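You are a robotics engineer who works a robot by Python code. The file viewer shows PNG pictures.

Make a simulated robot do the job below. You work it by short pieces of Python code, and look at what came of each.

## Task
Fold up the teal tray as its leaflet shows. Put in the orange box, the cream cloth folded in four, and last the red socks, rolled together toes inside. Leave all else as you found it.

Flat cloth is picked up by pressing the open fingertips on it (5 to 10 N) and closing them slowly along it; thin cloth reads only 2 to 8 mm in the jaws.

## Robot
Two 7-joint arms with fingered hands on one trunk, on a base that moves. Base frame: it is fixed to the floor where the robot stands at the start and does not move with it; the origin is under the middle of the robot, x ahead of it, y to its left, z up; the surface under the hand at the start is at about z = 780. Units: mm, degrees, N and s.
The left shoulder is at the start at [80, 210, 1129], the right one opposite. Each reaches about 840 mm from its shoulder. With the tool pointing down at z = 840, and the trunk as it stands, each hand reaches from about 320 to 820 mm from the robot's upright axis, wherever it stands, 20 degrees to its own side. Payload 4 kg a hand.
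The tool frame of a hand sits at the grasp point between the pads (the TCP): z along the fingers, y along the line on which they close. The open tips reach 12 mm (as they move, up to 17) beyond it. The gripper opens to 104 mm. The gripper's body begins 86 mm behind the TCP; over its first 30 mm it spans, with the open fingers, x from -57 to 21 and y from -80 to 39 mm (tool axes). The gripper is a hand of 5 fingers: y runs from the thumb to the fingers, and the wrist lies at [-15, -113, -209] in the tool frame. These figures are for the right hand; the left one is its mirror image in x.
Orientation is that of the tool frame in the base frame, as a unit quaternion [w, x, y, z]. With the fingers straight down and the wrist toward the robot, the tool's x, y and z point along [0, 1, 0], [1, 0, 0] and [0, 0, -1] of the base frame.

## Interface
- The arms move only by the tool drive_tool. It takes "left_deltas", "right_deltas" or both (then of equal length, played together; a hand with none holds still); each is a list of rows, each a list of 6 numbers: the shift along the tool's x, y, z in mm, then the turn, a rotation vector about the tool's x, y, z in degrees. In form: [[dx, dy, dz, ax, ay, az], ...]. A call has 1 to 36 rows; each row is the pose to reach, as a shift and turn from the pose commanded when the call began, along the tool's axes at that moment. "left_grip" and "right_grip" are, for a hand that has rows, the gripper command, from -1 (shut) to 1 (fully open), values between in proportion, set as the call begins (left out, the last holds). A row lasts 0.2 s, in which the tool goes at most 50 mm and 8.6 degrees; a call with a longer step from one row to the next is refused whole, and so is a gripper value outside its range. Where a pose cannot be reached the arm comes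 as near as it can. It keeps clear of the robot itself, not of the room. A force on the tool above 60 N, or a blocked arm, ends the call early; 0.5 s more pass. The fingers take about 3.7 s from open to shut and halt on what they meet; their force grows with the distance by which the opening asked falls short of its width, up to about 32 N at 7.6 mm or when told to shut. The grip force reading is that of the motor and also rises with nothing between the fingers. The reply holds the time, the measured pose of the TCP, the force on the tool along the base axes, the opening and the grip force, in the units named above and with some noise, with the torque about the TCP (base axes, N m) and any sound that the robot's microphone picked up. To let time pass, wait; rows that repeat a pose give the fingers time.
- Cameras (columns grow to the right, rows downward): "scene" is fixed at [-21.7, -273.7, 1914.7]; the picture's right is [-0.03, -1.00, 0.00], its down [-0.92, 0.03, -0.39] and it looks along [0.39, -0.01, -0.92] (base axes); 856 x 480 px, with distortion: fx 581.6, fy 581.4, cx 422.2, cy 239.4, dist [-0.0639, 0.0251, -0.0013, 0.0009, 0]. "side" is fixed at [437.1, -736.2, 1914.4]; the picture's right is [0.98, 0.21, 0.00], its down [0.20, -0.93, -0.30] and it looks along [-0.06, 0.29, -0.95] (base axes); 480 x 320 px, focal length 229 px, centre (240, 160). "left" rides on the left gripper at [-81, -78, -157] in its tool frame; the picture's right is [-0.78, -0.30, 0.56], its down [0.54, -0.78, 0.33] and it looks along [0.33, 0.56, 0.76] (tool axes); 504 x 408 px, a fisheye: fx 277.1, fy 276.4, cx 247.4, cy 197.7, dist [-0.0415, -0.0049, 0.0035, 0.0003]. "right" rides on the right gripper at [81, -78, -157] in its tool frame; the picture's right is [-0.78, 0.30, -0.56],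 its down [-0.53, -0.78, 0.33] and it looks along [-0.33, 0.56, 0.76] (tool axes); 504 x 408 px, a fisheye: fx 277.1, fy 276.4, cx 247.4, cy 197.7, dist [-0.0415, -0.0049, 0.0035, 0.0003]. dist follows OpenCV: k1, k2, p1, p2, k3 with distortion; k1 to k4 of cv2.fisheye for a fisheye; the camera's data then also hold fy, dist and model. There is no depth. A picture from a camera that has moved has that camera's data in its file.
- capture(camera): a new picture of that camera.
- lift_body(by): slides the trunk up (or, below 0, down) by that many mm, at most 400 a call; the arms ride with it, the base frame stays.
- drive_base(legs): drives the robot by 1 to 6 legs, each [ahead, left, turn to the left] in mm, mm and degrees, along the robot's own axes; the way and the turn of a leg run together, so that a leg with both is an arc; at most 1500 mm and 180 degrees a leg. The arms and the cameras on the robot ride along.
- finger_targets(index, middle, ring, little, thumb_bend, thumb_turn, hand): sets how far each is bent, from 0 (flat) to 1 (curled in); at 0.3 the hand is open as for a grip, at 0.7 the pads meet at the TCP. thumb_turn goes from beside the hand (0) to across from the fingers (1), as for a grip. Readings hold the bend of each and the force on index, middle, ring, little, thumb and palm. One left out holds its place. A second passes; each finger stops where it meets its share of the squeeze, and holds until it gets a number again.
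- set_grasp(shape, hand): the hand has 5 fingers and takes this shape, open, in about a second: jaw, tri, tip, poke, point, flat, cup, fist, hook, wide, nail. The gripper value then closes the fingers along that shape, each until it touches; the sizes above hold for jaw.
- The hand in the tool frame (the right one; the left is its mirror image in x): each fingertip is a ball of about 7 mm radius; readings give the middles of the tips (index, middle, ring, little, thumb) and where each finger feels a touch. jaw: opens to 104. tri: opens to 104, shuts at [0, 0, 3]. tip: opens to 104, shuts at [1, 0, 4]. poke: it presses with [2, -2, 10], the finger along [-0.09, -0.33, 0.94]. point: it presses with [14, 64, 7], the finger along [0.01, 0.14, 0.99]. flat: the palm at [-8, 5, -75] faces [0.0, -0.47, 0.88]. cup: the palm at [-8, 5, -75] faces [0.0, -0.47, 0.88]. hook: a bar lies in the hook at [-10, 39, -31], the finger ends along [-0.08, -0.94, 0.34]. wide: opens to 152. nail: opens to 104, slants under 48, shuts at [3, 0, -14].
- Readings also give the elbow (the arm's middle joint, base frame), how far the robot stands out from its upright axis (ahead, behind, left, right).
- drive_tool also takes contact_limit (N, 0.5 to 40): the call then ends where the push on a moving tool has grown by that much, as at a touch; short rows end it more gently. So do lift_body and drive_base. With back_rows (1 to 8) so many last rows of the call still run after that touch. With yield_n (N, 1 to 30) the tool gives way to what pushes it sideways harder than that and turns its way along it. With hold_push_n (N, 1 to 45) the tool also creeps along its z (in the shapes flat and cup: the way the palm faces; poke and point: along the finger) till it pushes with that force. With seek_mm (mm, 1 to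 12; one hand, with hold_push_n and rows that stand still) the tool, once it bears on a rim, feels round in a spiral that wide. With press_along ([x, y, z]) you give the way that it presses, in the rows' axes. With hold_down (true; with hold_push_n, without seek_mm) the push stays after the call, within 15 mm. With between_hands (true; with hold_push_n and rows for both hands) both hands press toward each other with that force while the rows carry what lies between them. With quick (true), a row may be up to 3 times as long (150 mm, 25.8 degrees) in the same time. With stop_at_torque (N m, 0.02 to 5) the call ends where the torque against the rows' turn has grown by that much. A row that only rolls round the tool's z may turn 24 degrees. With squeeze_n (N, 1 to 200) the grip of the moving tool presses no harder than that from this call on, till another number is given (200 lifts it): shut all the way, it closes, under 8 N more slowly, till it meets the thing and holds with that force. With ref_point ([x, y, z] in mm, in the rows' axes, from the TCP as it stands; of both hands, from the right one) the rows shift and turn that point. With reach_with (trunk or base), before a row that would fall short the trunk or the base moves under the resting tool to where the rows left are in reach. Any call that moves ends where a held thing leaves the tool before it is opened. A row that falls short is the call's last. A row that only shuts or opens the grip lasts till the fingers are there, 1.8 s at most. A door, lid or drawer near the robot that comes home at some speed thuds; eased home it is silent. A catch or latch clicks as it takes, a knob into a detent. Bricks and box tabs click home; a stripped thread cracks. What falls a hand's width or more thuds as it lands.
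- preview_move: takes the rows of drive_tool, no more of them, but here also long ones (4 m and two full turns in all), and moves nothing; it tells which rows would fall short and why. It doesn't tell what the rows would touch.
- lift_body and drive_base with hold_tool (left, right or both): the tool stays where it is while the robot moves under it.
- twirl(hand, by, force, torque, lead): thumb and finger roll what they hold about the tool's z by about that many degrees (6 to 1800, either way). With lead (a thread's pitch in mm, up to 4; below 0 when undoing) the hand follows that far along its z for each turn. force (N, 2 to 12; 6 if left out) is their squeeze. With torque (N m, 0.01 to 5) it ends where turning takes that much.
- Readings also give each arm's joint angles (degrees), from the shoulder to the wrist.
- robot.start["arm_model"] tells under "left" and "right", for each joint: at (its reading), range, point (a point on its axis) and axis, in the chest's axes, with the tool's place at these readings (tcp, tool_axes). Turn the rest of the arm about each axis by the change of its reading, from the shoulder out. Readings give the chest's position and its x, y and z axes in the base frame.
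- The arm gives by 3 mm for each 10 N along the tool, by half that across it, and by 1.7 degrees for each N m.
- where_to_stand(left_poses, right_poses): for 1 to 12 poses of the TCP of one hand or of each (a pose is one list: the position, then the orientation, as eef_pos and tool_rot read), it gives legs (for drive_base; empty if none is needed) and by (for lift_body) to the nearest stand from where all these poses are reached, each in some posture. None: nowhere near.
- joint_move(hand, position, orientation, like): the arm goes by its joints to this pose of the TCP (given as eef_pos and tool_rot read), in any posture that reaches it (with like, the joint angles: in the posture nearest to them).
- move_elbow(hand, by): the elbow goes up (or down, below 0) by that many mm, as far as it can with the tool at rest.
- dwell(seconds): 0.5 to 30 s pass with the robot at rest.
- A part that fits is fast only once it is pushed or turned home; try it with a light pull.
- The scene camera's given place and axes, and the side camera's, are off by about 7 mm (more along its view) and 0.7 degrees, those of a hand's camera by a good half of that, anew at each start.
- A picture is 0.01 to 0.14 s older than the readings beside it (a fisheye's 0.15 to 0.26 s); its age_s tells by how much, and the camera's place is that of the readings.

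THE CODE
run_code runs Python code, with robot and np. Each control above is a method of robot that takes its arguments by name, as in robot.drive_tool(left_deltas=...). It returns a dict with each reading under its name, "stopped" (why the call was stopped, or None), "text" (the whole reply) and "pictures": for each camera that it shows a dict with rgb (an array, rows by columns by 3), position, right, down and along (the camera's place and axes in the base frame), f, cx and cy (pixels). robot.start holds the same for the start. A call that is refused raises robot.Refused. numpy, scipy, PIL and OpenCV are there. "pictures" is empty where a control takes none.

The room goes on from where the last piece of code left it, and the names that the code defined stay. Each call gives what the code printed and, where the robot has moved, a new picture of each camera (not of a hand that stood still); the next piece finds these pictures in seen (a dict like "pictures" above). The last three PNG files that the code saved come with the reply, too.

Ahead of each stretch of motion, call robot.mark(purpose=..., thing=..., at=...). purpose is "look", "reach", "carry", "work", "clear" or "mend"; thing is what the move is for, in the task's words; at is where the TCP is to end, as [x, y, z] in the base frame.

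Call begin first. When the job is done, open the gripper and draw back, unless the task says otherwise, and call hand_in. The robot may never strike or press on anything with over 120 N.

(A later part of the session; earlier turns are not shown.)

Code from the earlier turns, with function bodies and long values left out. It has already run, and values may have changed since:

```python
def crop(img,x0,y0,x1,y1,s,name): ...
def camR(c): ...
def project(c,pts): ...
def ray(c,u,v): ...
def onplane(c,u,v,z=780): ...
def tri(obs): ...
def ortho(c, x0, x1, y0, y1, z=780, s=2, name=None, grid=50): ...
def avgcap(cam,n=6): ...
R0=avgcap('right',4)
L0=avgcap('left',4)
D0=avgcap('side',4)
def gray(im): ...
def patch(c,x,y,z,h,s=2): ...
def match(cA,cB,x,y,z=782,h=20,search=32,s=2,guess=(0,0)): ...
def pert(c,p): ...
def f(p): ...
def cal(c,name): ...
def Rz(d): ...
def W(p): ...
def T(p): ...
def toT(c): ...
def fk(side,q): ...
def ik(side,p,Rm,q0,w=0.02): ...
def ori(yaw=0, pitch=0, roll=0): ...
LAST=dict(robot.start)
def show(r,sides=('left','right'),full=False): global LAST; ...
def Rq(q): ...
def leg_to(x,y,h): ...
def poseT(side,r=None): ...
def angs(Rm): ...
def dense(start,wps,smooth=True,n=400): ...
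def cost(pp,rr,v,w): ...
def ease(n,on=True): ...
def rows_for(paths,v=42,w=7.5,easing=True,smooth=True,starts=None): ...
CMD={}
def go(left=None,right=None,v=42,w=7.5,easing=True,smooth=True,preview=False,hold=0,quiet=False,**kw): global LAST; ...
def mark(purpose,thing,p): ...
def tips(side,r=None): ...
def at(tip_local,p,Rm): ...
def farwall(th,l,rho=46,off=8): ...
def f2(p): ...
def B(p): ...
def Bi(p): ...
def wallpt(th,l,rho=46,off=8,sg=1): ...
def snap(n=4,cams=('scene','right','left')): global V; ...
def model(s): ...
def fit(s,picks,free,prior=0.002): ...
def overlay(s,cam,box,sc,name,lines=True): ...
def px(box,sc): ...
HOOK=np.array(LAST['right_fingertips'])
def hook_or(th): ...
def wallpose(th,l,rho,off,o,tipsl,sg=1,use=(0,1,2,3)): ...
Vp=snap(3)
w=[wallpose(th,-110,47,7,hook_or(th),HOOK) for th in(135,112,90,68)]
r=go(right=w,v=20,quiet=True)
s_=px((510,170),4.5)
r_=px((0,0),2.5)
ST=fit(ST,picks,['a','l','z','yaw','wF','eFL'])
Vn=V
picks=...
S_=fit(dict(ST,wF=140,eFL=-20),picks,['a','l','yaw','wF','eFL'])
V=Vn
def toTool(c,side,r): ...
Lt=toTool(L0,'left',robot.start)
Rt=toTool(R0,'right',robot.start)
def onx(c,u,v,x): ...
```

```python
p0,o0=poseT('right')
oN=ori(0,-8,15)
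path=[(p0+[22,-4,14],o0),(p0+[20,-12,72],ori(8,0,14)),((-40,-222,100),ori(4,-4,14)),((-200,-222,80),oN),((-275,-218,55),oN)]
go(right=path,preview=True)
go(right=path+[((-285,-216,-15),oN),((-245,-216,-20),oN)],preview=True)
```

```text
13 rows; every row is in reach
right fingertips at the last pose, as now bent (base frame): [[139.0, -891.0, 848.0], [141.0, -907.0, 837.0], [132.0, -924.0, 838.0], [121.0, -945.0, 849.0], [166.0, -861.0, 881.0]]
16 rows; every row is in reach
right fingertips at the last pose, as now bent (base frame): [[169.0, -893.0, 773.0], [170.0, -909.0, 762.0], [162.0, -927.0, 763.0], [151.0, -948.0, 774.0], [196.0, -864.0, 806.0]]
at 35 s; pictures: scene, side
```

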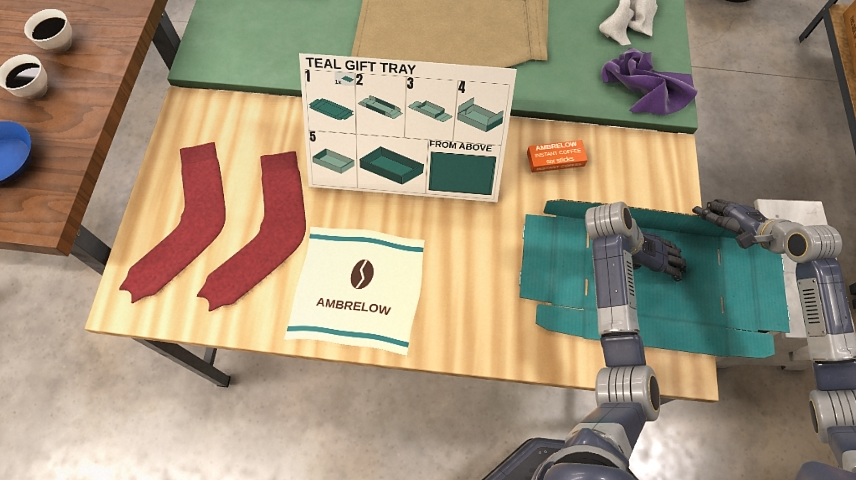

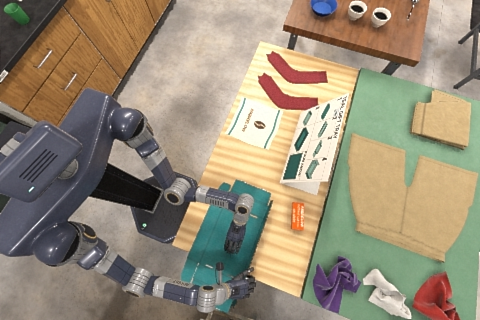

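```python
mark('reach','teal tray, near long wall',(-275,-218,55))
go(right=path)
r=robot.set_grasp(shape='flat',hand='right'); show(r); print(r['right_fingertips'],r['right_bend']); print(np.round(tips('right'),1), r['right_elbow'])
snap(3); overlay(ST,'right',(0,0,504,408),2.4,'b.png'); overlay(ST,'scene',(510,170,856,420),4,'c.png')
```

```text
t 38.8 stopped: None
right T [-274.3 -217.5   55.2] F [-0.8  0.6  2. ] gap 40.0 gf 0.1 ff [0.1, 0.0, 0.0, 0.0, 0.0, 0.0] q [  59.  -18.  -33.  144.   16. -107.  -15.]
right joints allow a turn about the tool's z of: [0.0, -30.0]
t 39.7 stopped: None
left T [-13.1 -32.2  -4.7] F [-1.8  2.1 20.7] gap 151.7 gf 0.1 ff [0.0, 13.4, 0.0, 0.1, 6.1, 0.1] q [-33.  52.  48.  58.   3. -98. -91.]
right T [-274.3 -217.5   55.1] F [-0.9  0.6  2.1] gap 96.0 gf 0.0 ff [0.1, 0.0, 0.0, 0.0, 0.1, 0.0] q [  59.  -18.  -33.  144.   16. -107.  -15.]
[[10.9, 92.7, -21.8], [-10.9, 101.0, -15.0], [-31.9, 92.2, -19.1], [-53.8, 68.8, -30.0], [40.4, 56.5, -47.6]] [0.03, 0.04, 0.05, 0.12, 0.33, 0.07]
[[-179.2 -212.9   65.9]
 [-172.7 -232.3   52.7]
 [-181.7 -253.6   52.4]
 [-204.3 -277.5   60.5]
 [-210.4 -191.   103.1]] [-151.0, -789.0, 849.0]
at 40 s; pictures: scene, right, side, b.png, c.png
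```

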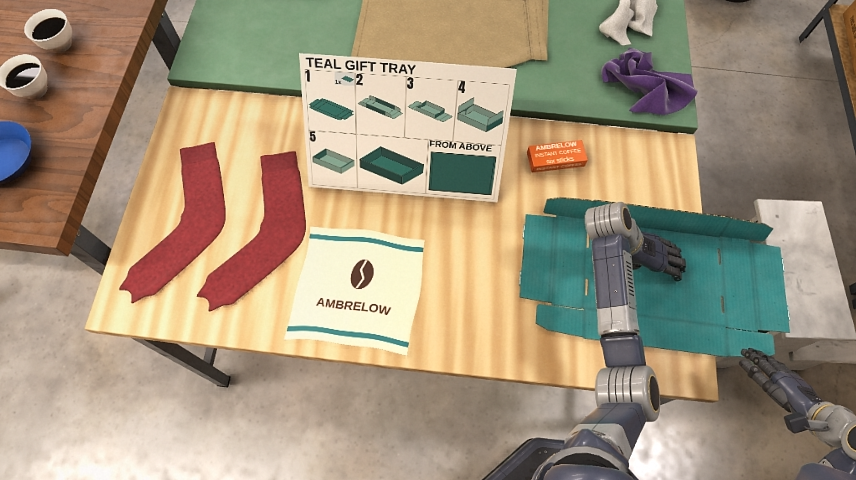

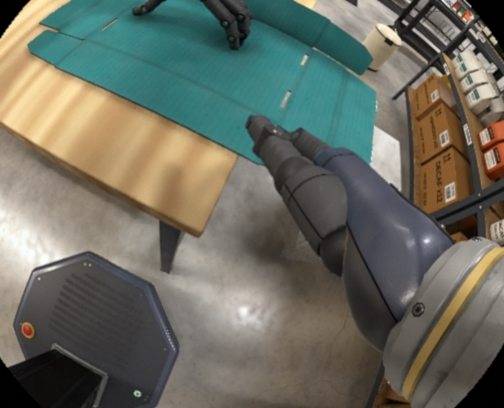

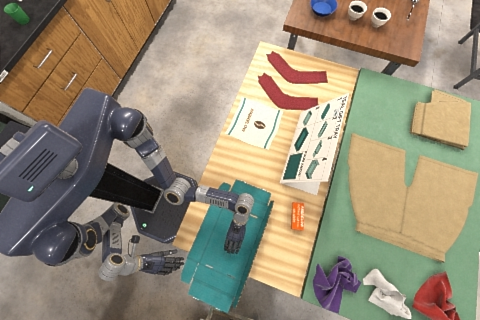

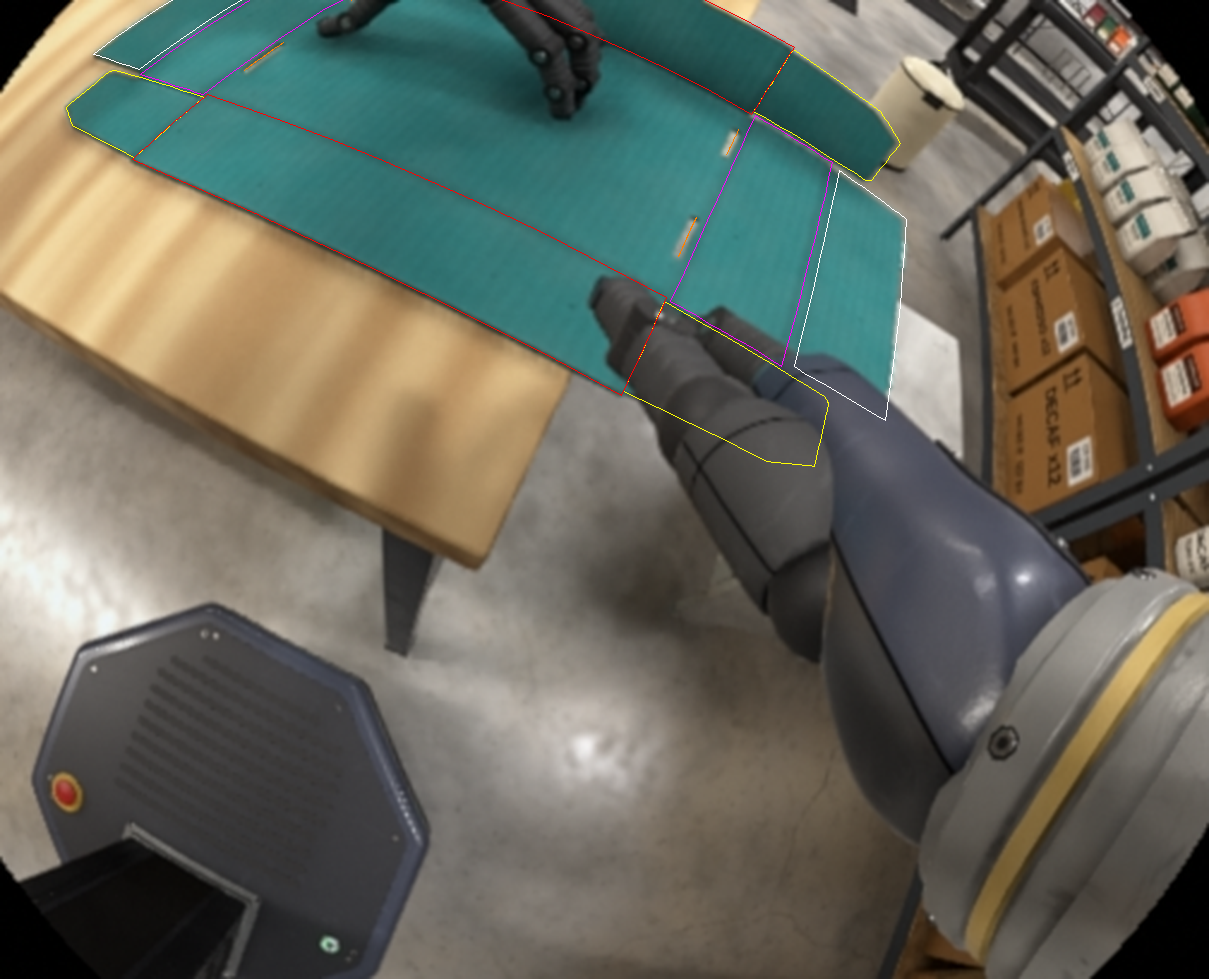

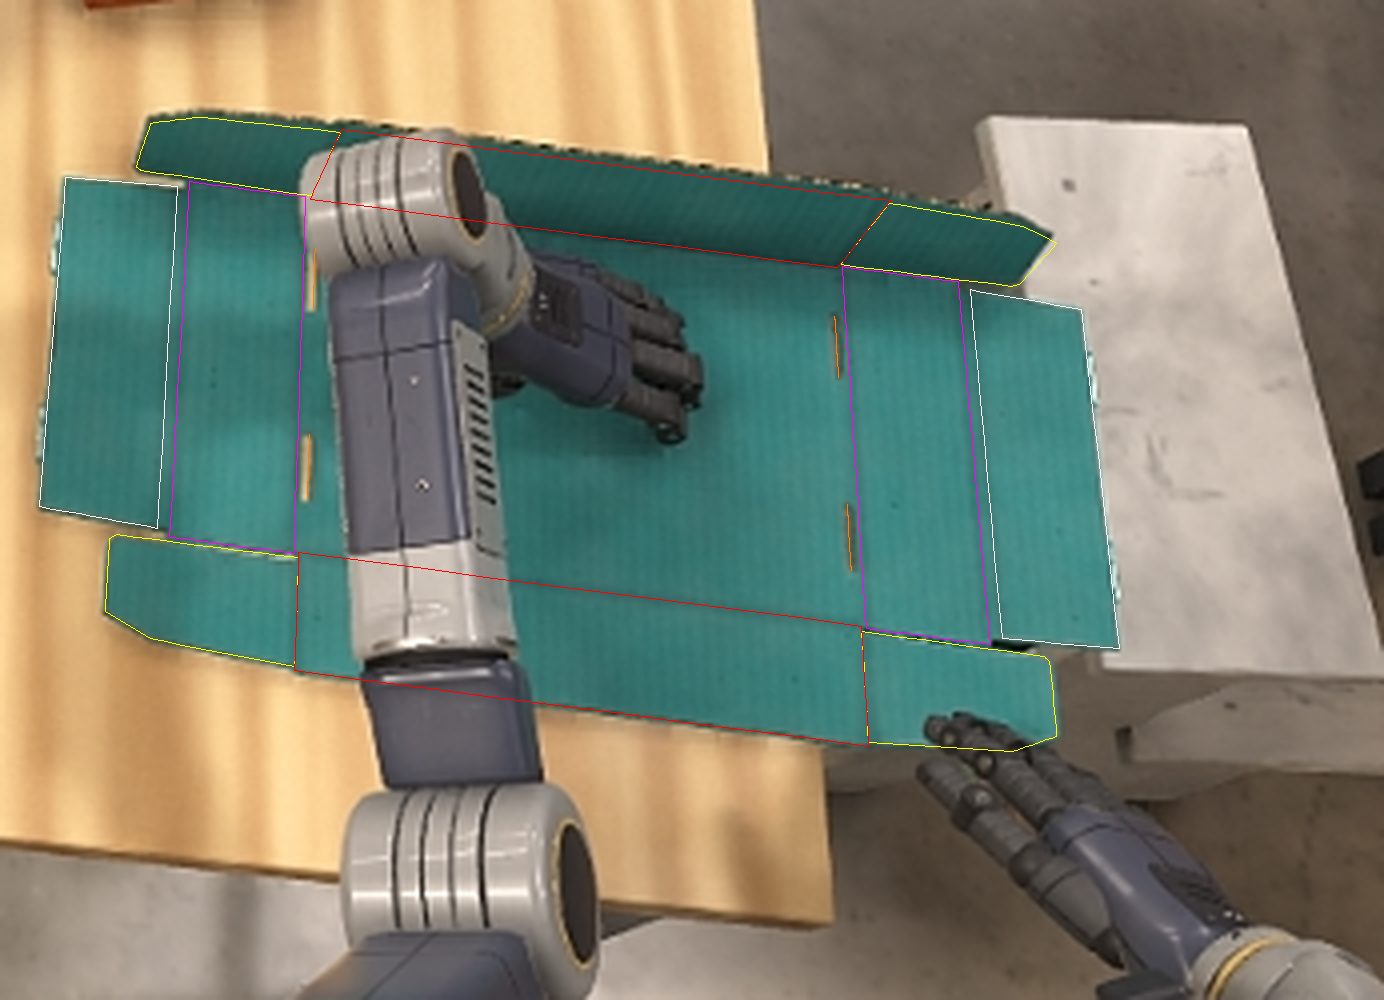

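```python
FLAT=np.array(LAST['right_fingertips'])
BC=np.array([-4.7,-70.5,3.]); BA=-1.6
def flat_or(th): return ori(BA+np.interp(th,[0,60,140],[0,0,0]),np.interp(th,[0,60,140],[-6,-4,-6]),np.interp(th,[0,40,90,140],[17,15,6,3]))
o=flat_or(0)
print(B((-152,-136.5,0)))
w1=[at(FLAT[0],B((-181,-137,15)),o),at(FLAT[0],B((-177,-137,-17)),o),at(FLAT[0],B((-166,-137,-23)),o),at(FLAT[0],B((-152,-137,-23)),o)]
w2=[at(FLAT[0],wallpt(th,l,rho,off,-1),flat_or(th)) for th,l,rho,off in((12,-137,50,19),(25,-136,50,14.5),(40,-122,50,9.5),(52,-106,51,8),(64,-97,52,8))]
print(np.round(FLAT@w1[-1][1].T+w1[-1][0],1))
r=go(right=w1+w2,preview=True,v=20)
```

```text
[-160.45204117 -202.70269162    3.        ]
[[-160.5 -203.2  -20. ]
 [-154.1 -222.2  -33.7]
 [-163.7 -243.3  -35. ]
 [-187.2 -266.8  -28.5]
 [-192.4 -181.6   16.9]]
12 rows; every row is in reach
right fingertips at the last pose, as now bent (base frame): [[248.0, -855.0, 826.0], [251.0, -876.0, 815.0], [239.0, -896.0, 816.0], [213.0, -915.0, 824.0], [218.0, -825.0, 859.0]]
at 40 s; pictures: scene, side
```

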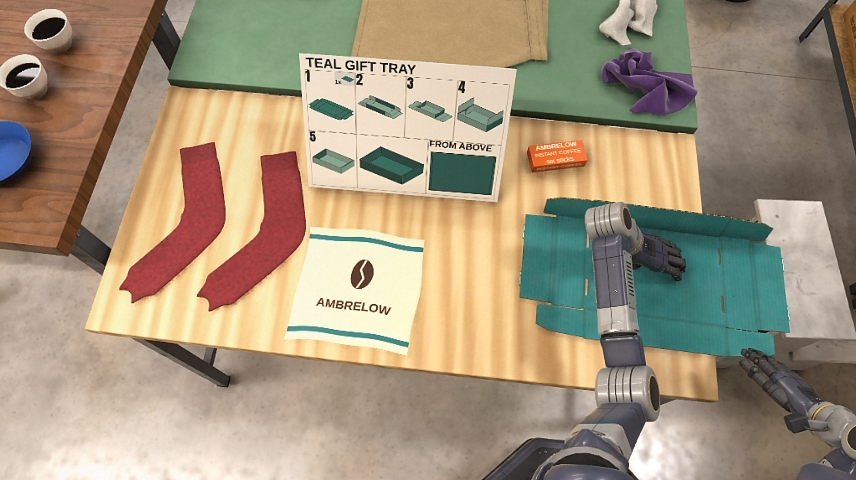

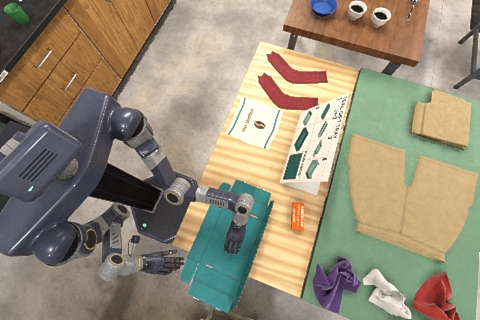

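```python
mark('reach','teal tray, near long wall',w1[-1][0])
r=go(right=w1,v=22); print(np.round(tips('right'),1), r.get('right_touch'))
if max(r['right_finger forces'])<8 and r['stopped'] is None:
    mark('work','teal tray, near long wall',w2[-1][0])
    r=go(right=w2,v=14,quiet=True); show(r); print(np.round(tips('right'),1), r.get('right_touch'))
```

```text
t 42.4 stopped: None
right T [-257.3 -204.2  -35.4] F [-10.1  -0.7  -0.5] gap 96.0 gf 0.1 ff [7.9, 1.5, 0.0, 0.0, 0.1, 0.0] q [ 21. -28.  -3. 129.  21. -75. -11.]
right joints allow a turn about the tool's z of: [70.0, -70.0]
[[-163.7 -200.6  -23.7]
 [-151.  -224.   -32. ]
 [-160.1 -244.   -32.4]
 [-182.8 -269.7  -24.4]
 [-193.5 -181.3   14.9]] [[12.2, 82.1, -41.2], [-7.2, 105.9, -17.2], None, None, None]
t 44.6 stopped: None
left T [-10.6 -30.3  -4.5] F [ 2.5  5.8 22.5] gap 151.9 gf 0.0 ff [0.1, 15.7, 0.1, 0.1, 5.5, 0.1] q [-32.  52.  48.  57.   3. -98. -92.]
right T [-234.6 -171.8   25.1] F [-6.6 -9.5 -6.1] gap 96.0 gf 0.0 ff [5.0, 9.3, 0.0, 0.0, 0.0, 0.0] q [ 14. -17. -20. 137.  -1. -88.  11.]
right joints allow a turn about the tool's z of: [40.0, -70.0]
[[-137.3 -170.    44.4]
 [-128.8 -198.4   32.9]
 [-138.9 -214.4   33.4]
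 [-162.6 -238.2   44. ]
 [-170.4 -145.8   73.2]] [[13.5, 99.4, -32.1], [-10.2, 106.2, -19.8], None, None, None]
at 45 s; pictures: scene, right, side
```

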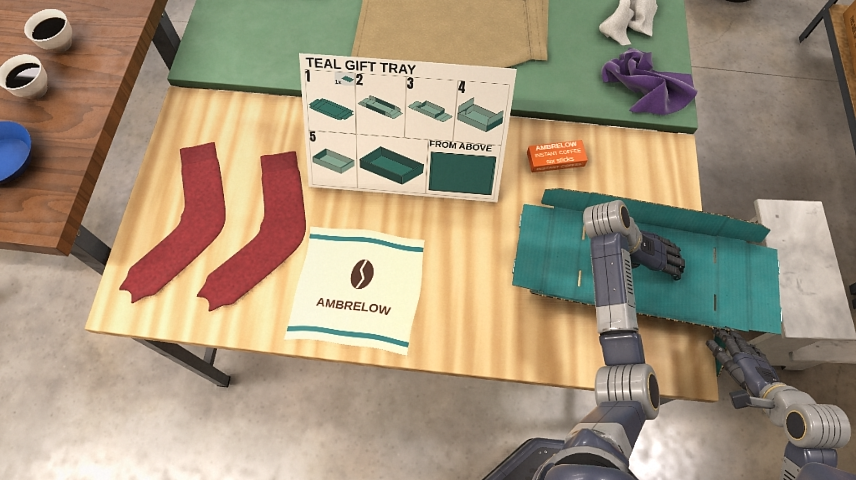

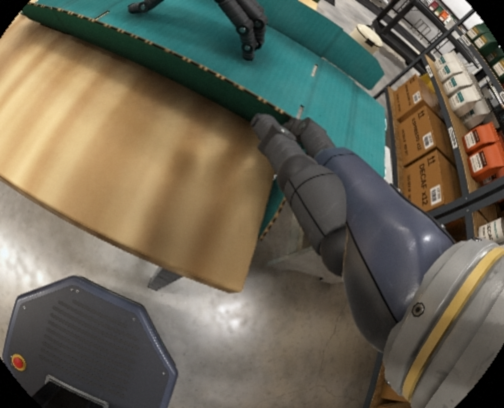

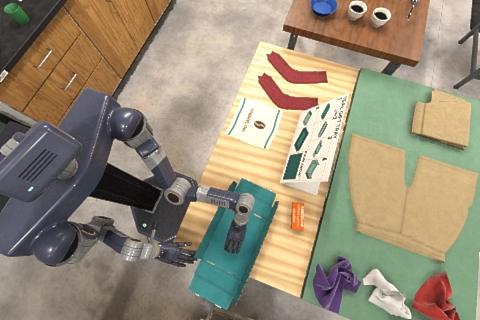

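```python
snap(5)
overlay(ST,'right',(130,40,420,300),4.5,'a.png',False); overlay(ST,'scene',(500,170,810,420),4.5,'b.png',False); overlay(ST,'left',(100,0,504,300),3,'c.png',False)
```

```text
at 45 s; pictures: a.png, b.png, c.png
```

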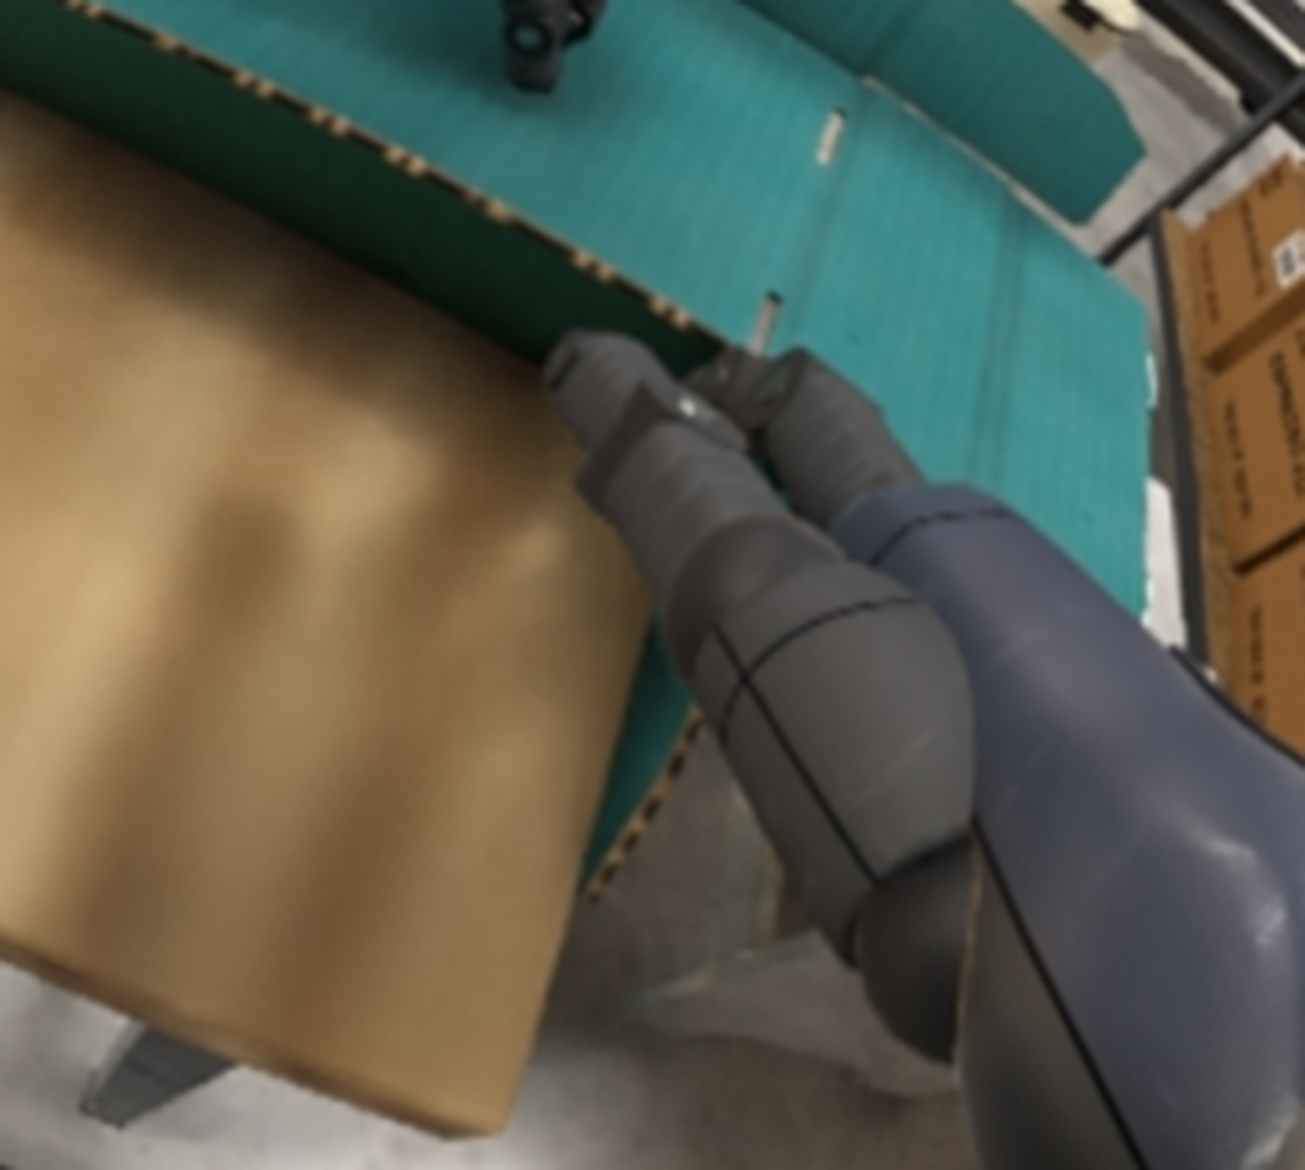

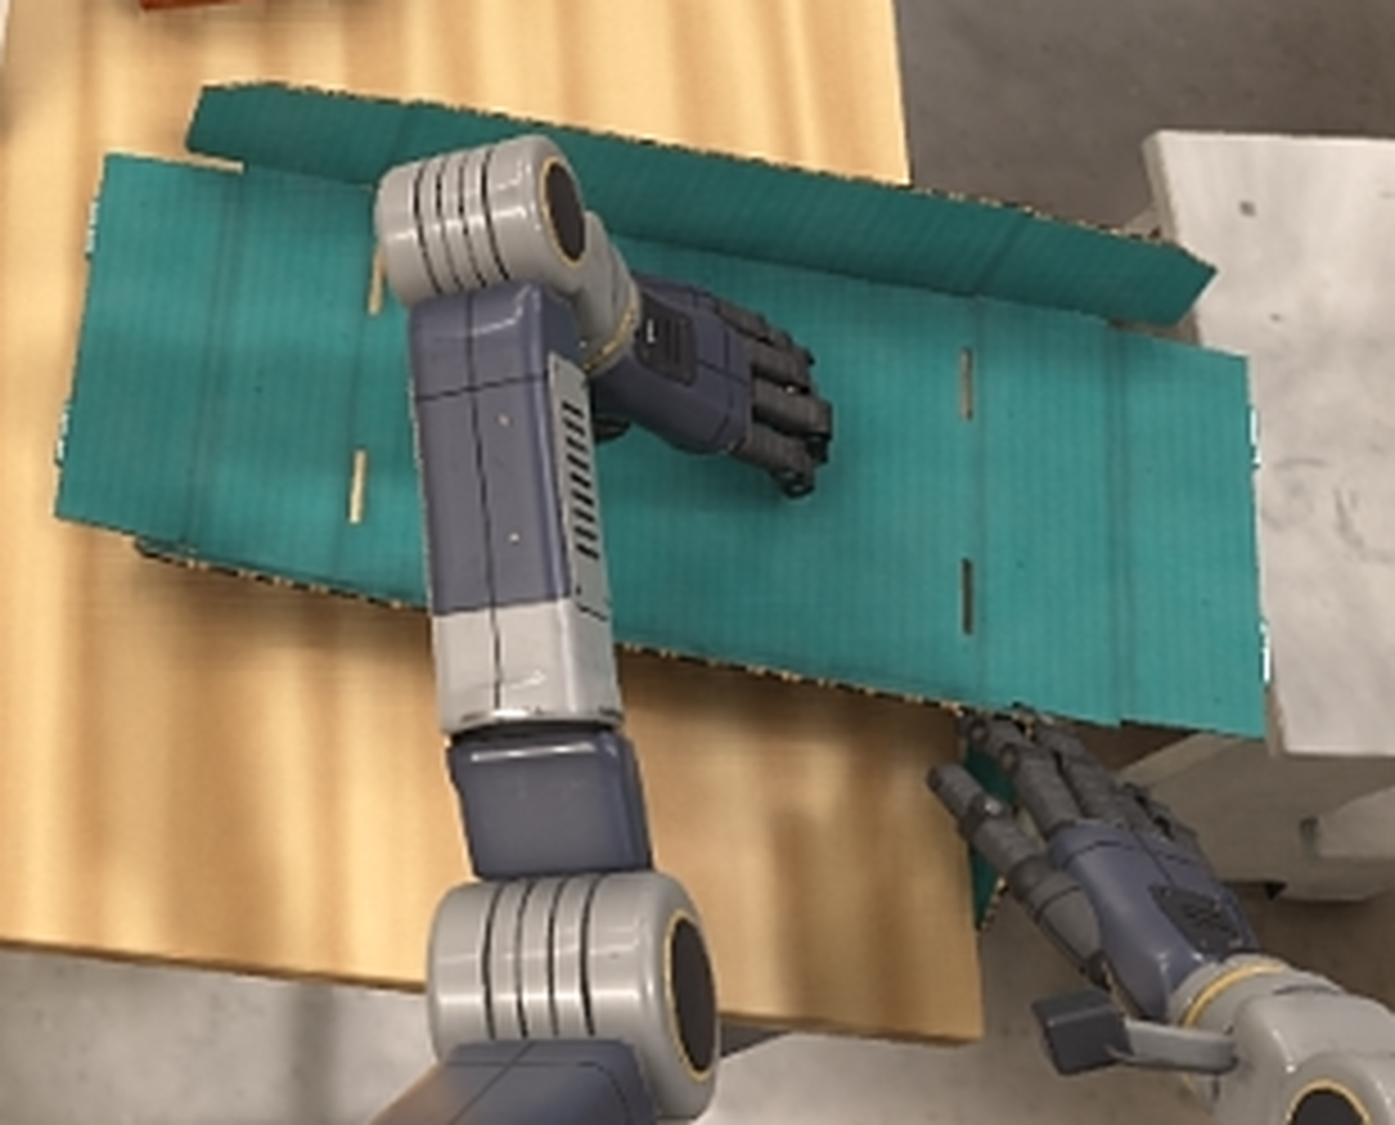

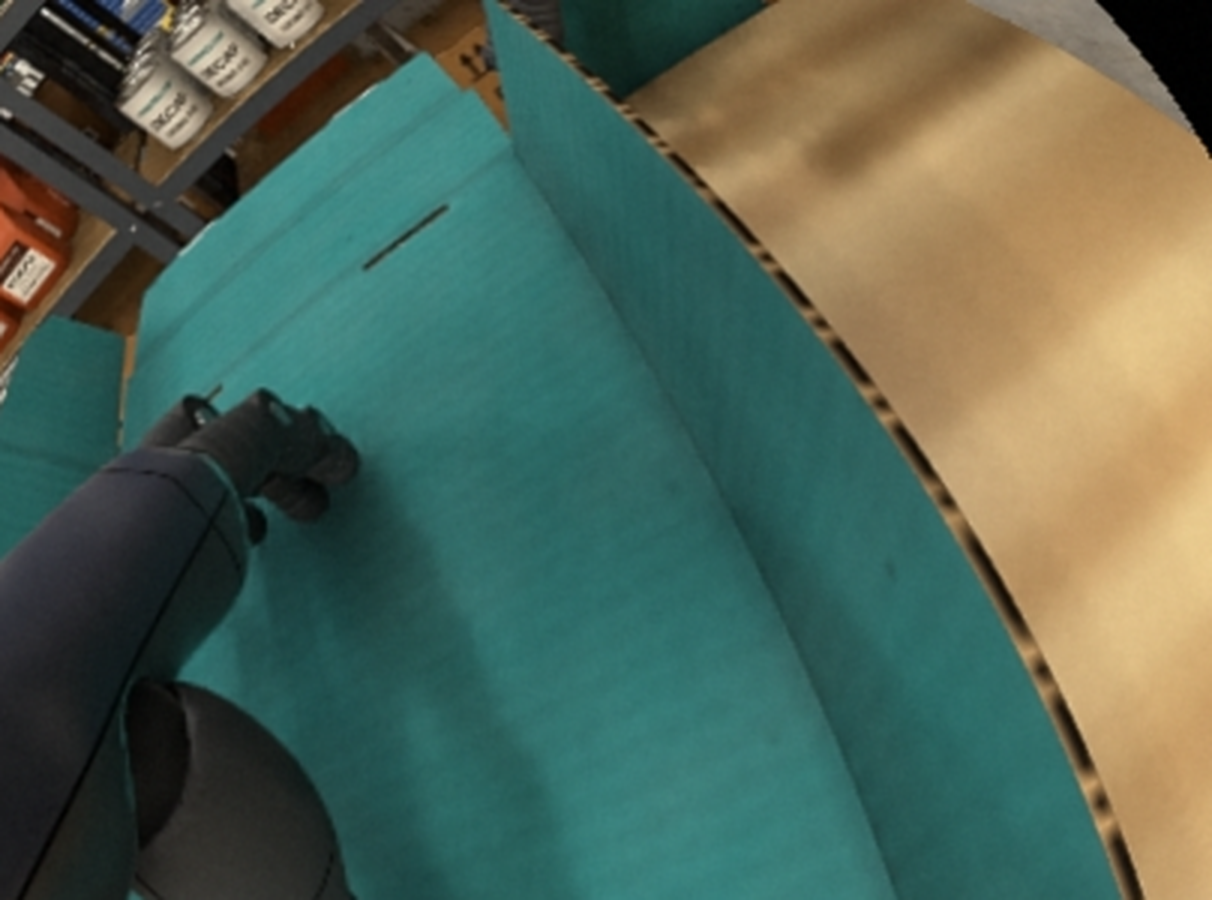

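```python
s_=px((500,170),4.5); r_=px((130,40),4.5); l_=px((100,0),3)
picks=[('scene','iFL',s_(106,153)),('scene','iNL',s_(55,515)),('scene','sNL',s_(357,486)),('scene','sFR',s_(966,383)),('scene','sNR',s_(967,596)),('scene','iNR',s_(1265,738)),('scene','iFR',s_(1246,356)),('scene','eFL4',s_(268,82)),('scene','eFL3',s_(204,88)),('scene','eFL2',s_(186,143)),('scene','eFR3',s_(1216,270)),('scene','wFR',s_(1025,209)),('scene','eNR3',s_(983,930)),('scene','eNL3',s_(140,551)),
('right','sFR',r_(831,137)),('right','sNRi',r_(774,295)),('right','iFR',r_(1145,308)),('right','eFR3',r_(1144,152)),('right','eNR3',r_(592,902)),('right','cFR',r_(866,78)),
('left','sNRo',l_(446,208)),('left','sNRi',l_(365,268)),('left','iNR',l_(426,53)),('left','iFR',l_(145,293)),('left','hNR',l_(511,143))]
ST=fit(dict(ST,wN=62,eNR=-85,yaw=-5),picks,['a','l','z','yaw','wF','wN','eNR','eFL','eFR'])
pts,_=model(ST); print({k:np.round(v,1) for k,v in pts.items() if k.startswith(('eNR','wN','hN'))})
overlay(ST,'left',(100,0,504,300),3,'c.png'); overlay(ST,'right',(0,0,420,300),3,'a.png')
```

```text
{'a': 4.7, 'l': -57.9, 'z': 2.9, 'yaw': -4.8, 'wF': 72.8, 'wN': 64.4, 'eNR': -86.6, 'eFL': -1.2, 'eFR': -0.7} res [0.4 0.1 0.7 0.6 0.5 0.3 0.5 2.6 0.2 0.4 0.3 1.5 0.4 1.1 1.  0.4 1.4 1.8
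 0.2 0.2 0.9 0.9 0.6 0.4 4.4]
{'wNL': array([-111.2,   97.4,   59.3]), 'hNL': array([-84.3,  95.1,   2.9]), 'wNR': array([-135.4, -191.6,   59.3]), 'hNR': array([-108.6, -193.9,    2.9]), 'eNR0': array([-109.9, -193.8,    5.6]), 'eNR1': array([-194.9, -192.2,  -34.4]), 'eNR2': array([-198.7, -192.1,  -33.4]), 'eNR3': array([-215.4, -190.7,    1.8]), 'eNR4': array([-198.5, -190.7,   22. ]), 'eNR5': array([-134.6, -191.7,   57.5])}
at 45 s; pictures: c.png, a.png
```

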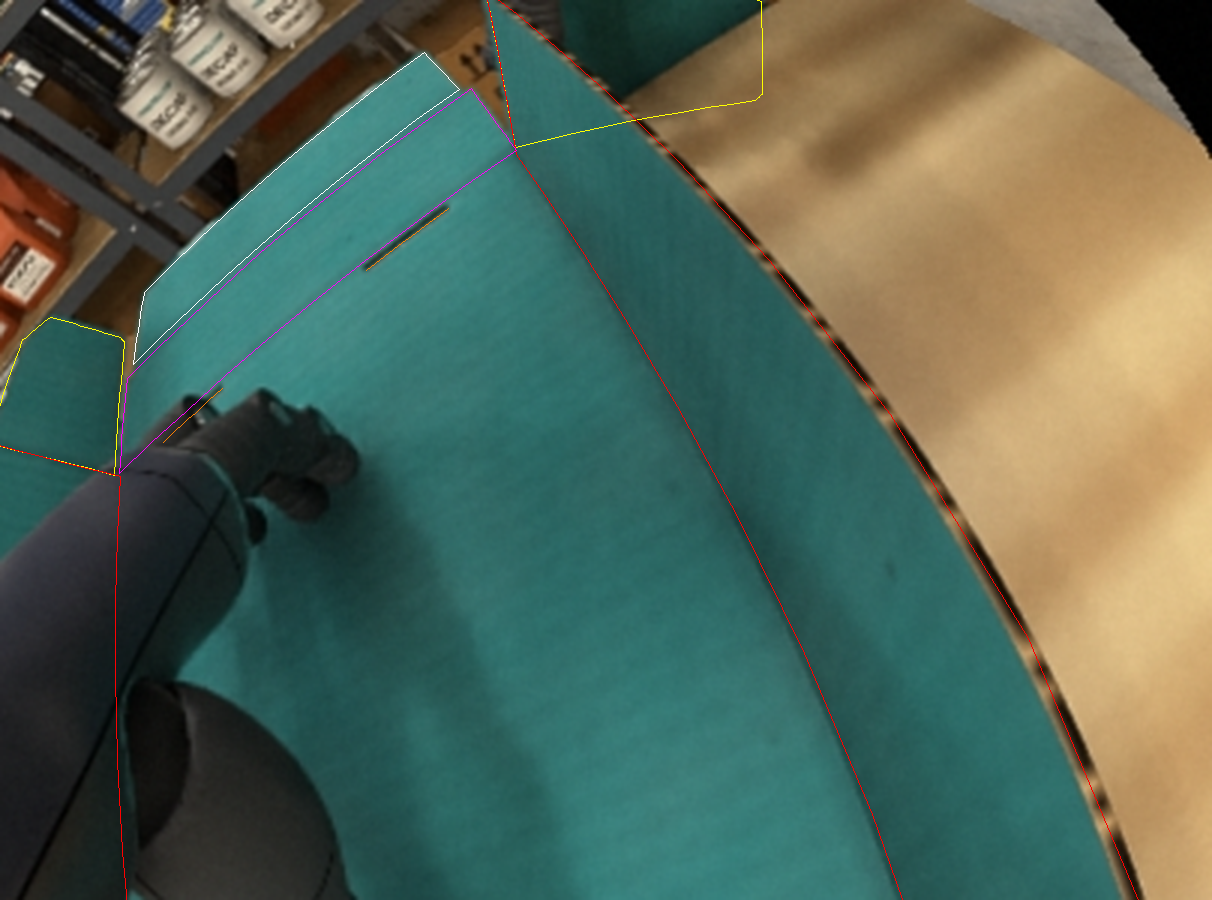

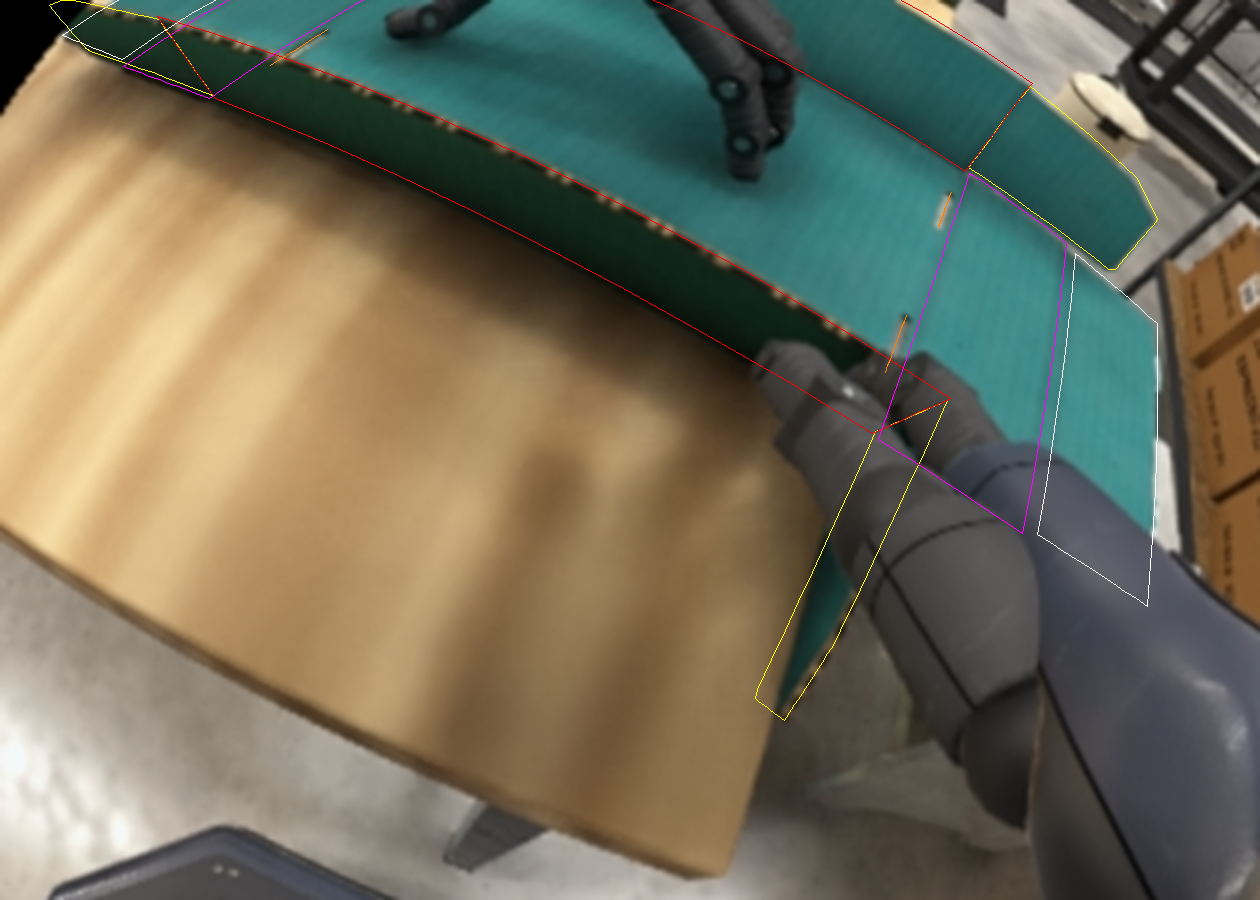

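```python
p0,o0=CMD['right']
mark('mend','teal tray: free the near right ear',p0+[-48,-8,4])
r=go(right=[(p0+[-14,-10,-1],o0),(p0+[-48,-10,4],o0)],v=14,quiet=True); show(r); print(np.round(tips('right'),1), r.get('right_touch'))
snap(4)
overlay(ST,'right',(0,0,420,300),3,'a.png',False); overlay(ST,'scene',(500,170,810,420),4.5,'b.png',False); overlay(ST,'left',(100,0,504,300),3,'c.png',False)
```

```text
Traceback (most recent call last):
  File "code35", line 2, in <module>
    p0,o0=CMD['right']
          ~~~^^^^^^^^^
KeyError: 'right'
at 45 s; pictures: none, as the robot has not moved
```

```python
CMD['right']=w2[-1]; p0,o0=CMD['right']; print(p0,poseT('right')[0])
mark('mend','teal tray: free the near right ear',p0+[-52,-16,2])
r=go(right=[(p0+[-16,-16,-2],o0),(p0+[-52,-16,2],o0)],v=14,quiet=True); show(r); print(np.round(tips('right'),1), r.get('right_touch'))
snap(4)
overlay(ST,'right',(0,0,420,300),3,'a.png',False); overlay(ST,'scene',(500,170,810,420),4.5,'b.png',False); overlay(ST,'left',(100,0,504,300),3,'c.png',False)
```

```text
[-233.13118438 -167.83090547   29.47573067] [-234.63759943 -171.7744071    25.1       ]
t 47.3 stopped: None
left T [-12.8 -31.   -5. ] F [ 1.5  2.9 21. ] gap 151.9 gf 0.1 ff [0.0, 12.7, 0.1, 0.0, 5.8, 0.1] q [-32.  52.  48.  57.   3. -98. -92.]
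right T [-280.4 -183.7   31.1] F [-1.2  0.5  0.2] gap 0.0 gf 0.0 ff [0.1, 0.1, 0.0, 0.0, 0.0, 0.1] q [ 14. -32. -13. 145.   4. -81.   1.]
right hand out of reach, approached as far as the arm can: row 6 (row 6: the arm would meet the robot's body; short by 5.0 mm and 0.0 degrees)
right joints allow a turn about the tool's z of: [130.0, -70.0]
[[-182.7 -179.7   51. ]
 [-174.  -201.4   41.1]
 [-183.2 -222.4   41.3]
 [-206.1 -247.2   51.4]
 [-218.2 -155.2   80.5]] None
at 47 s; pictures: scene, right, side, a.png, b.png, c.png
```

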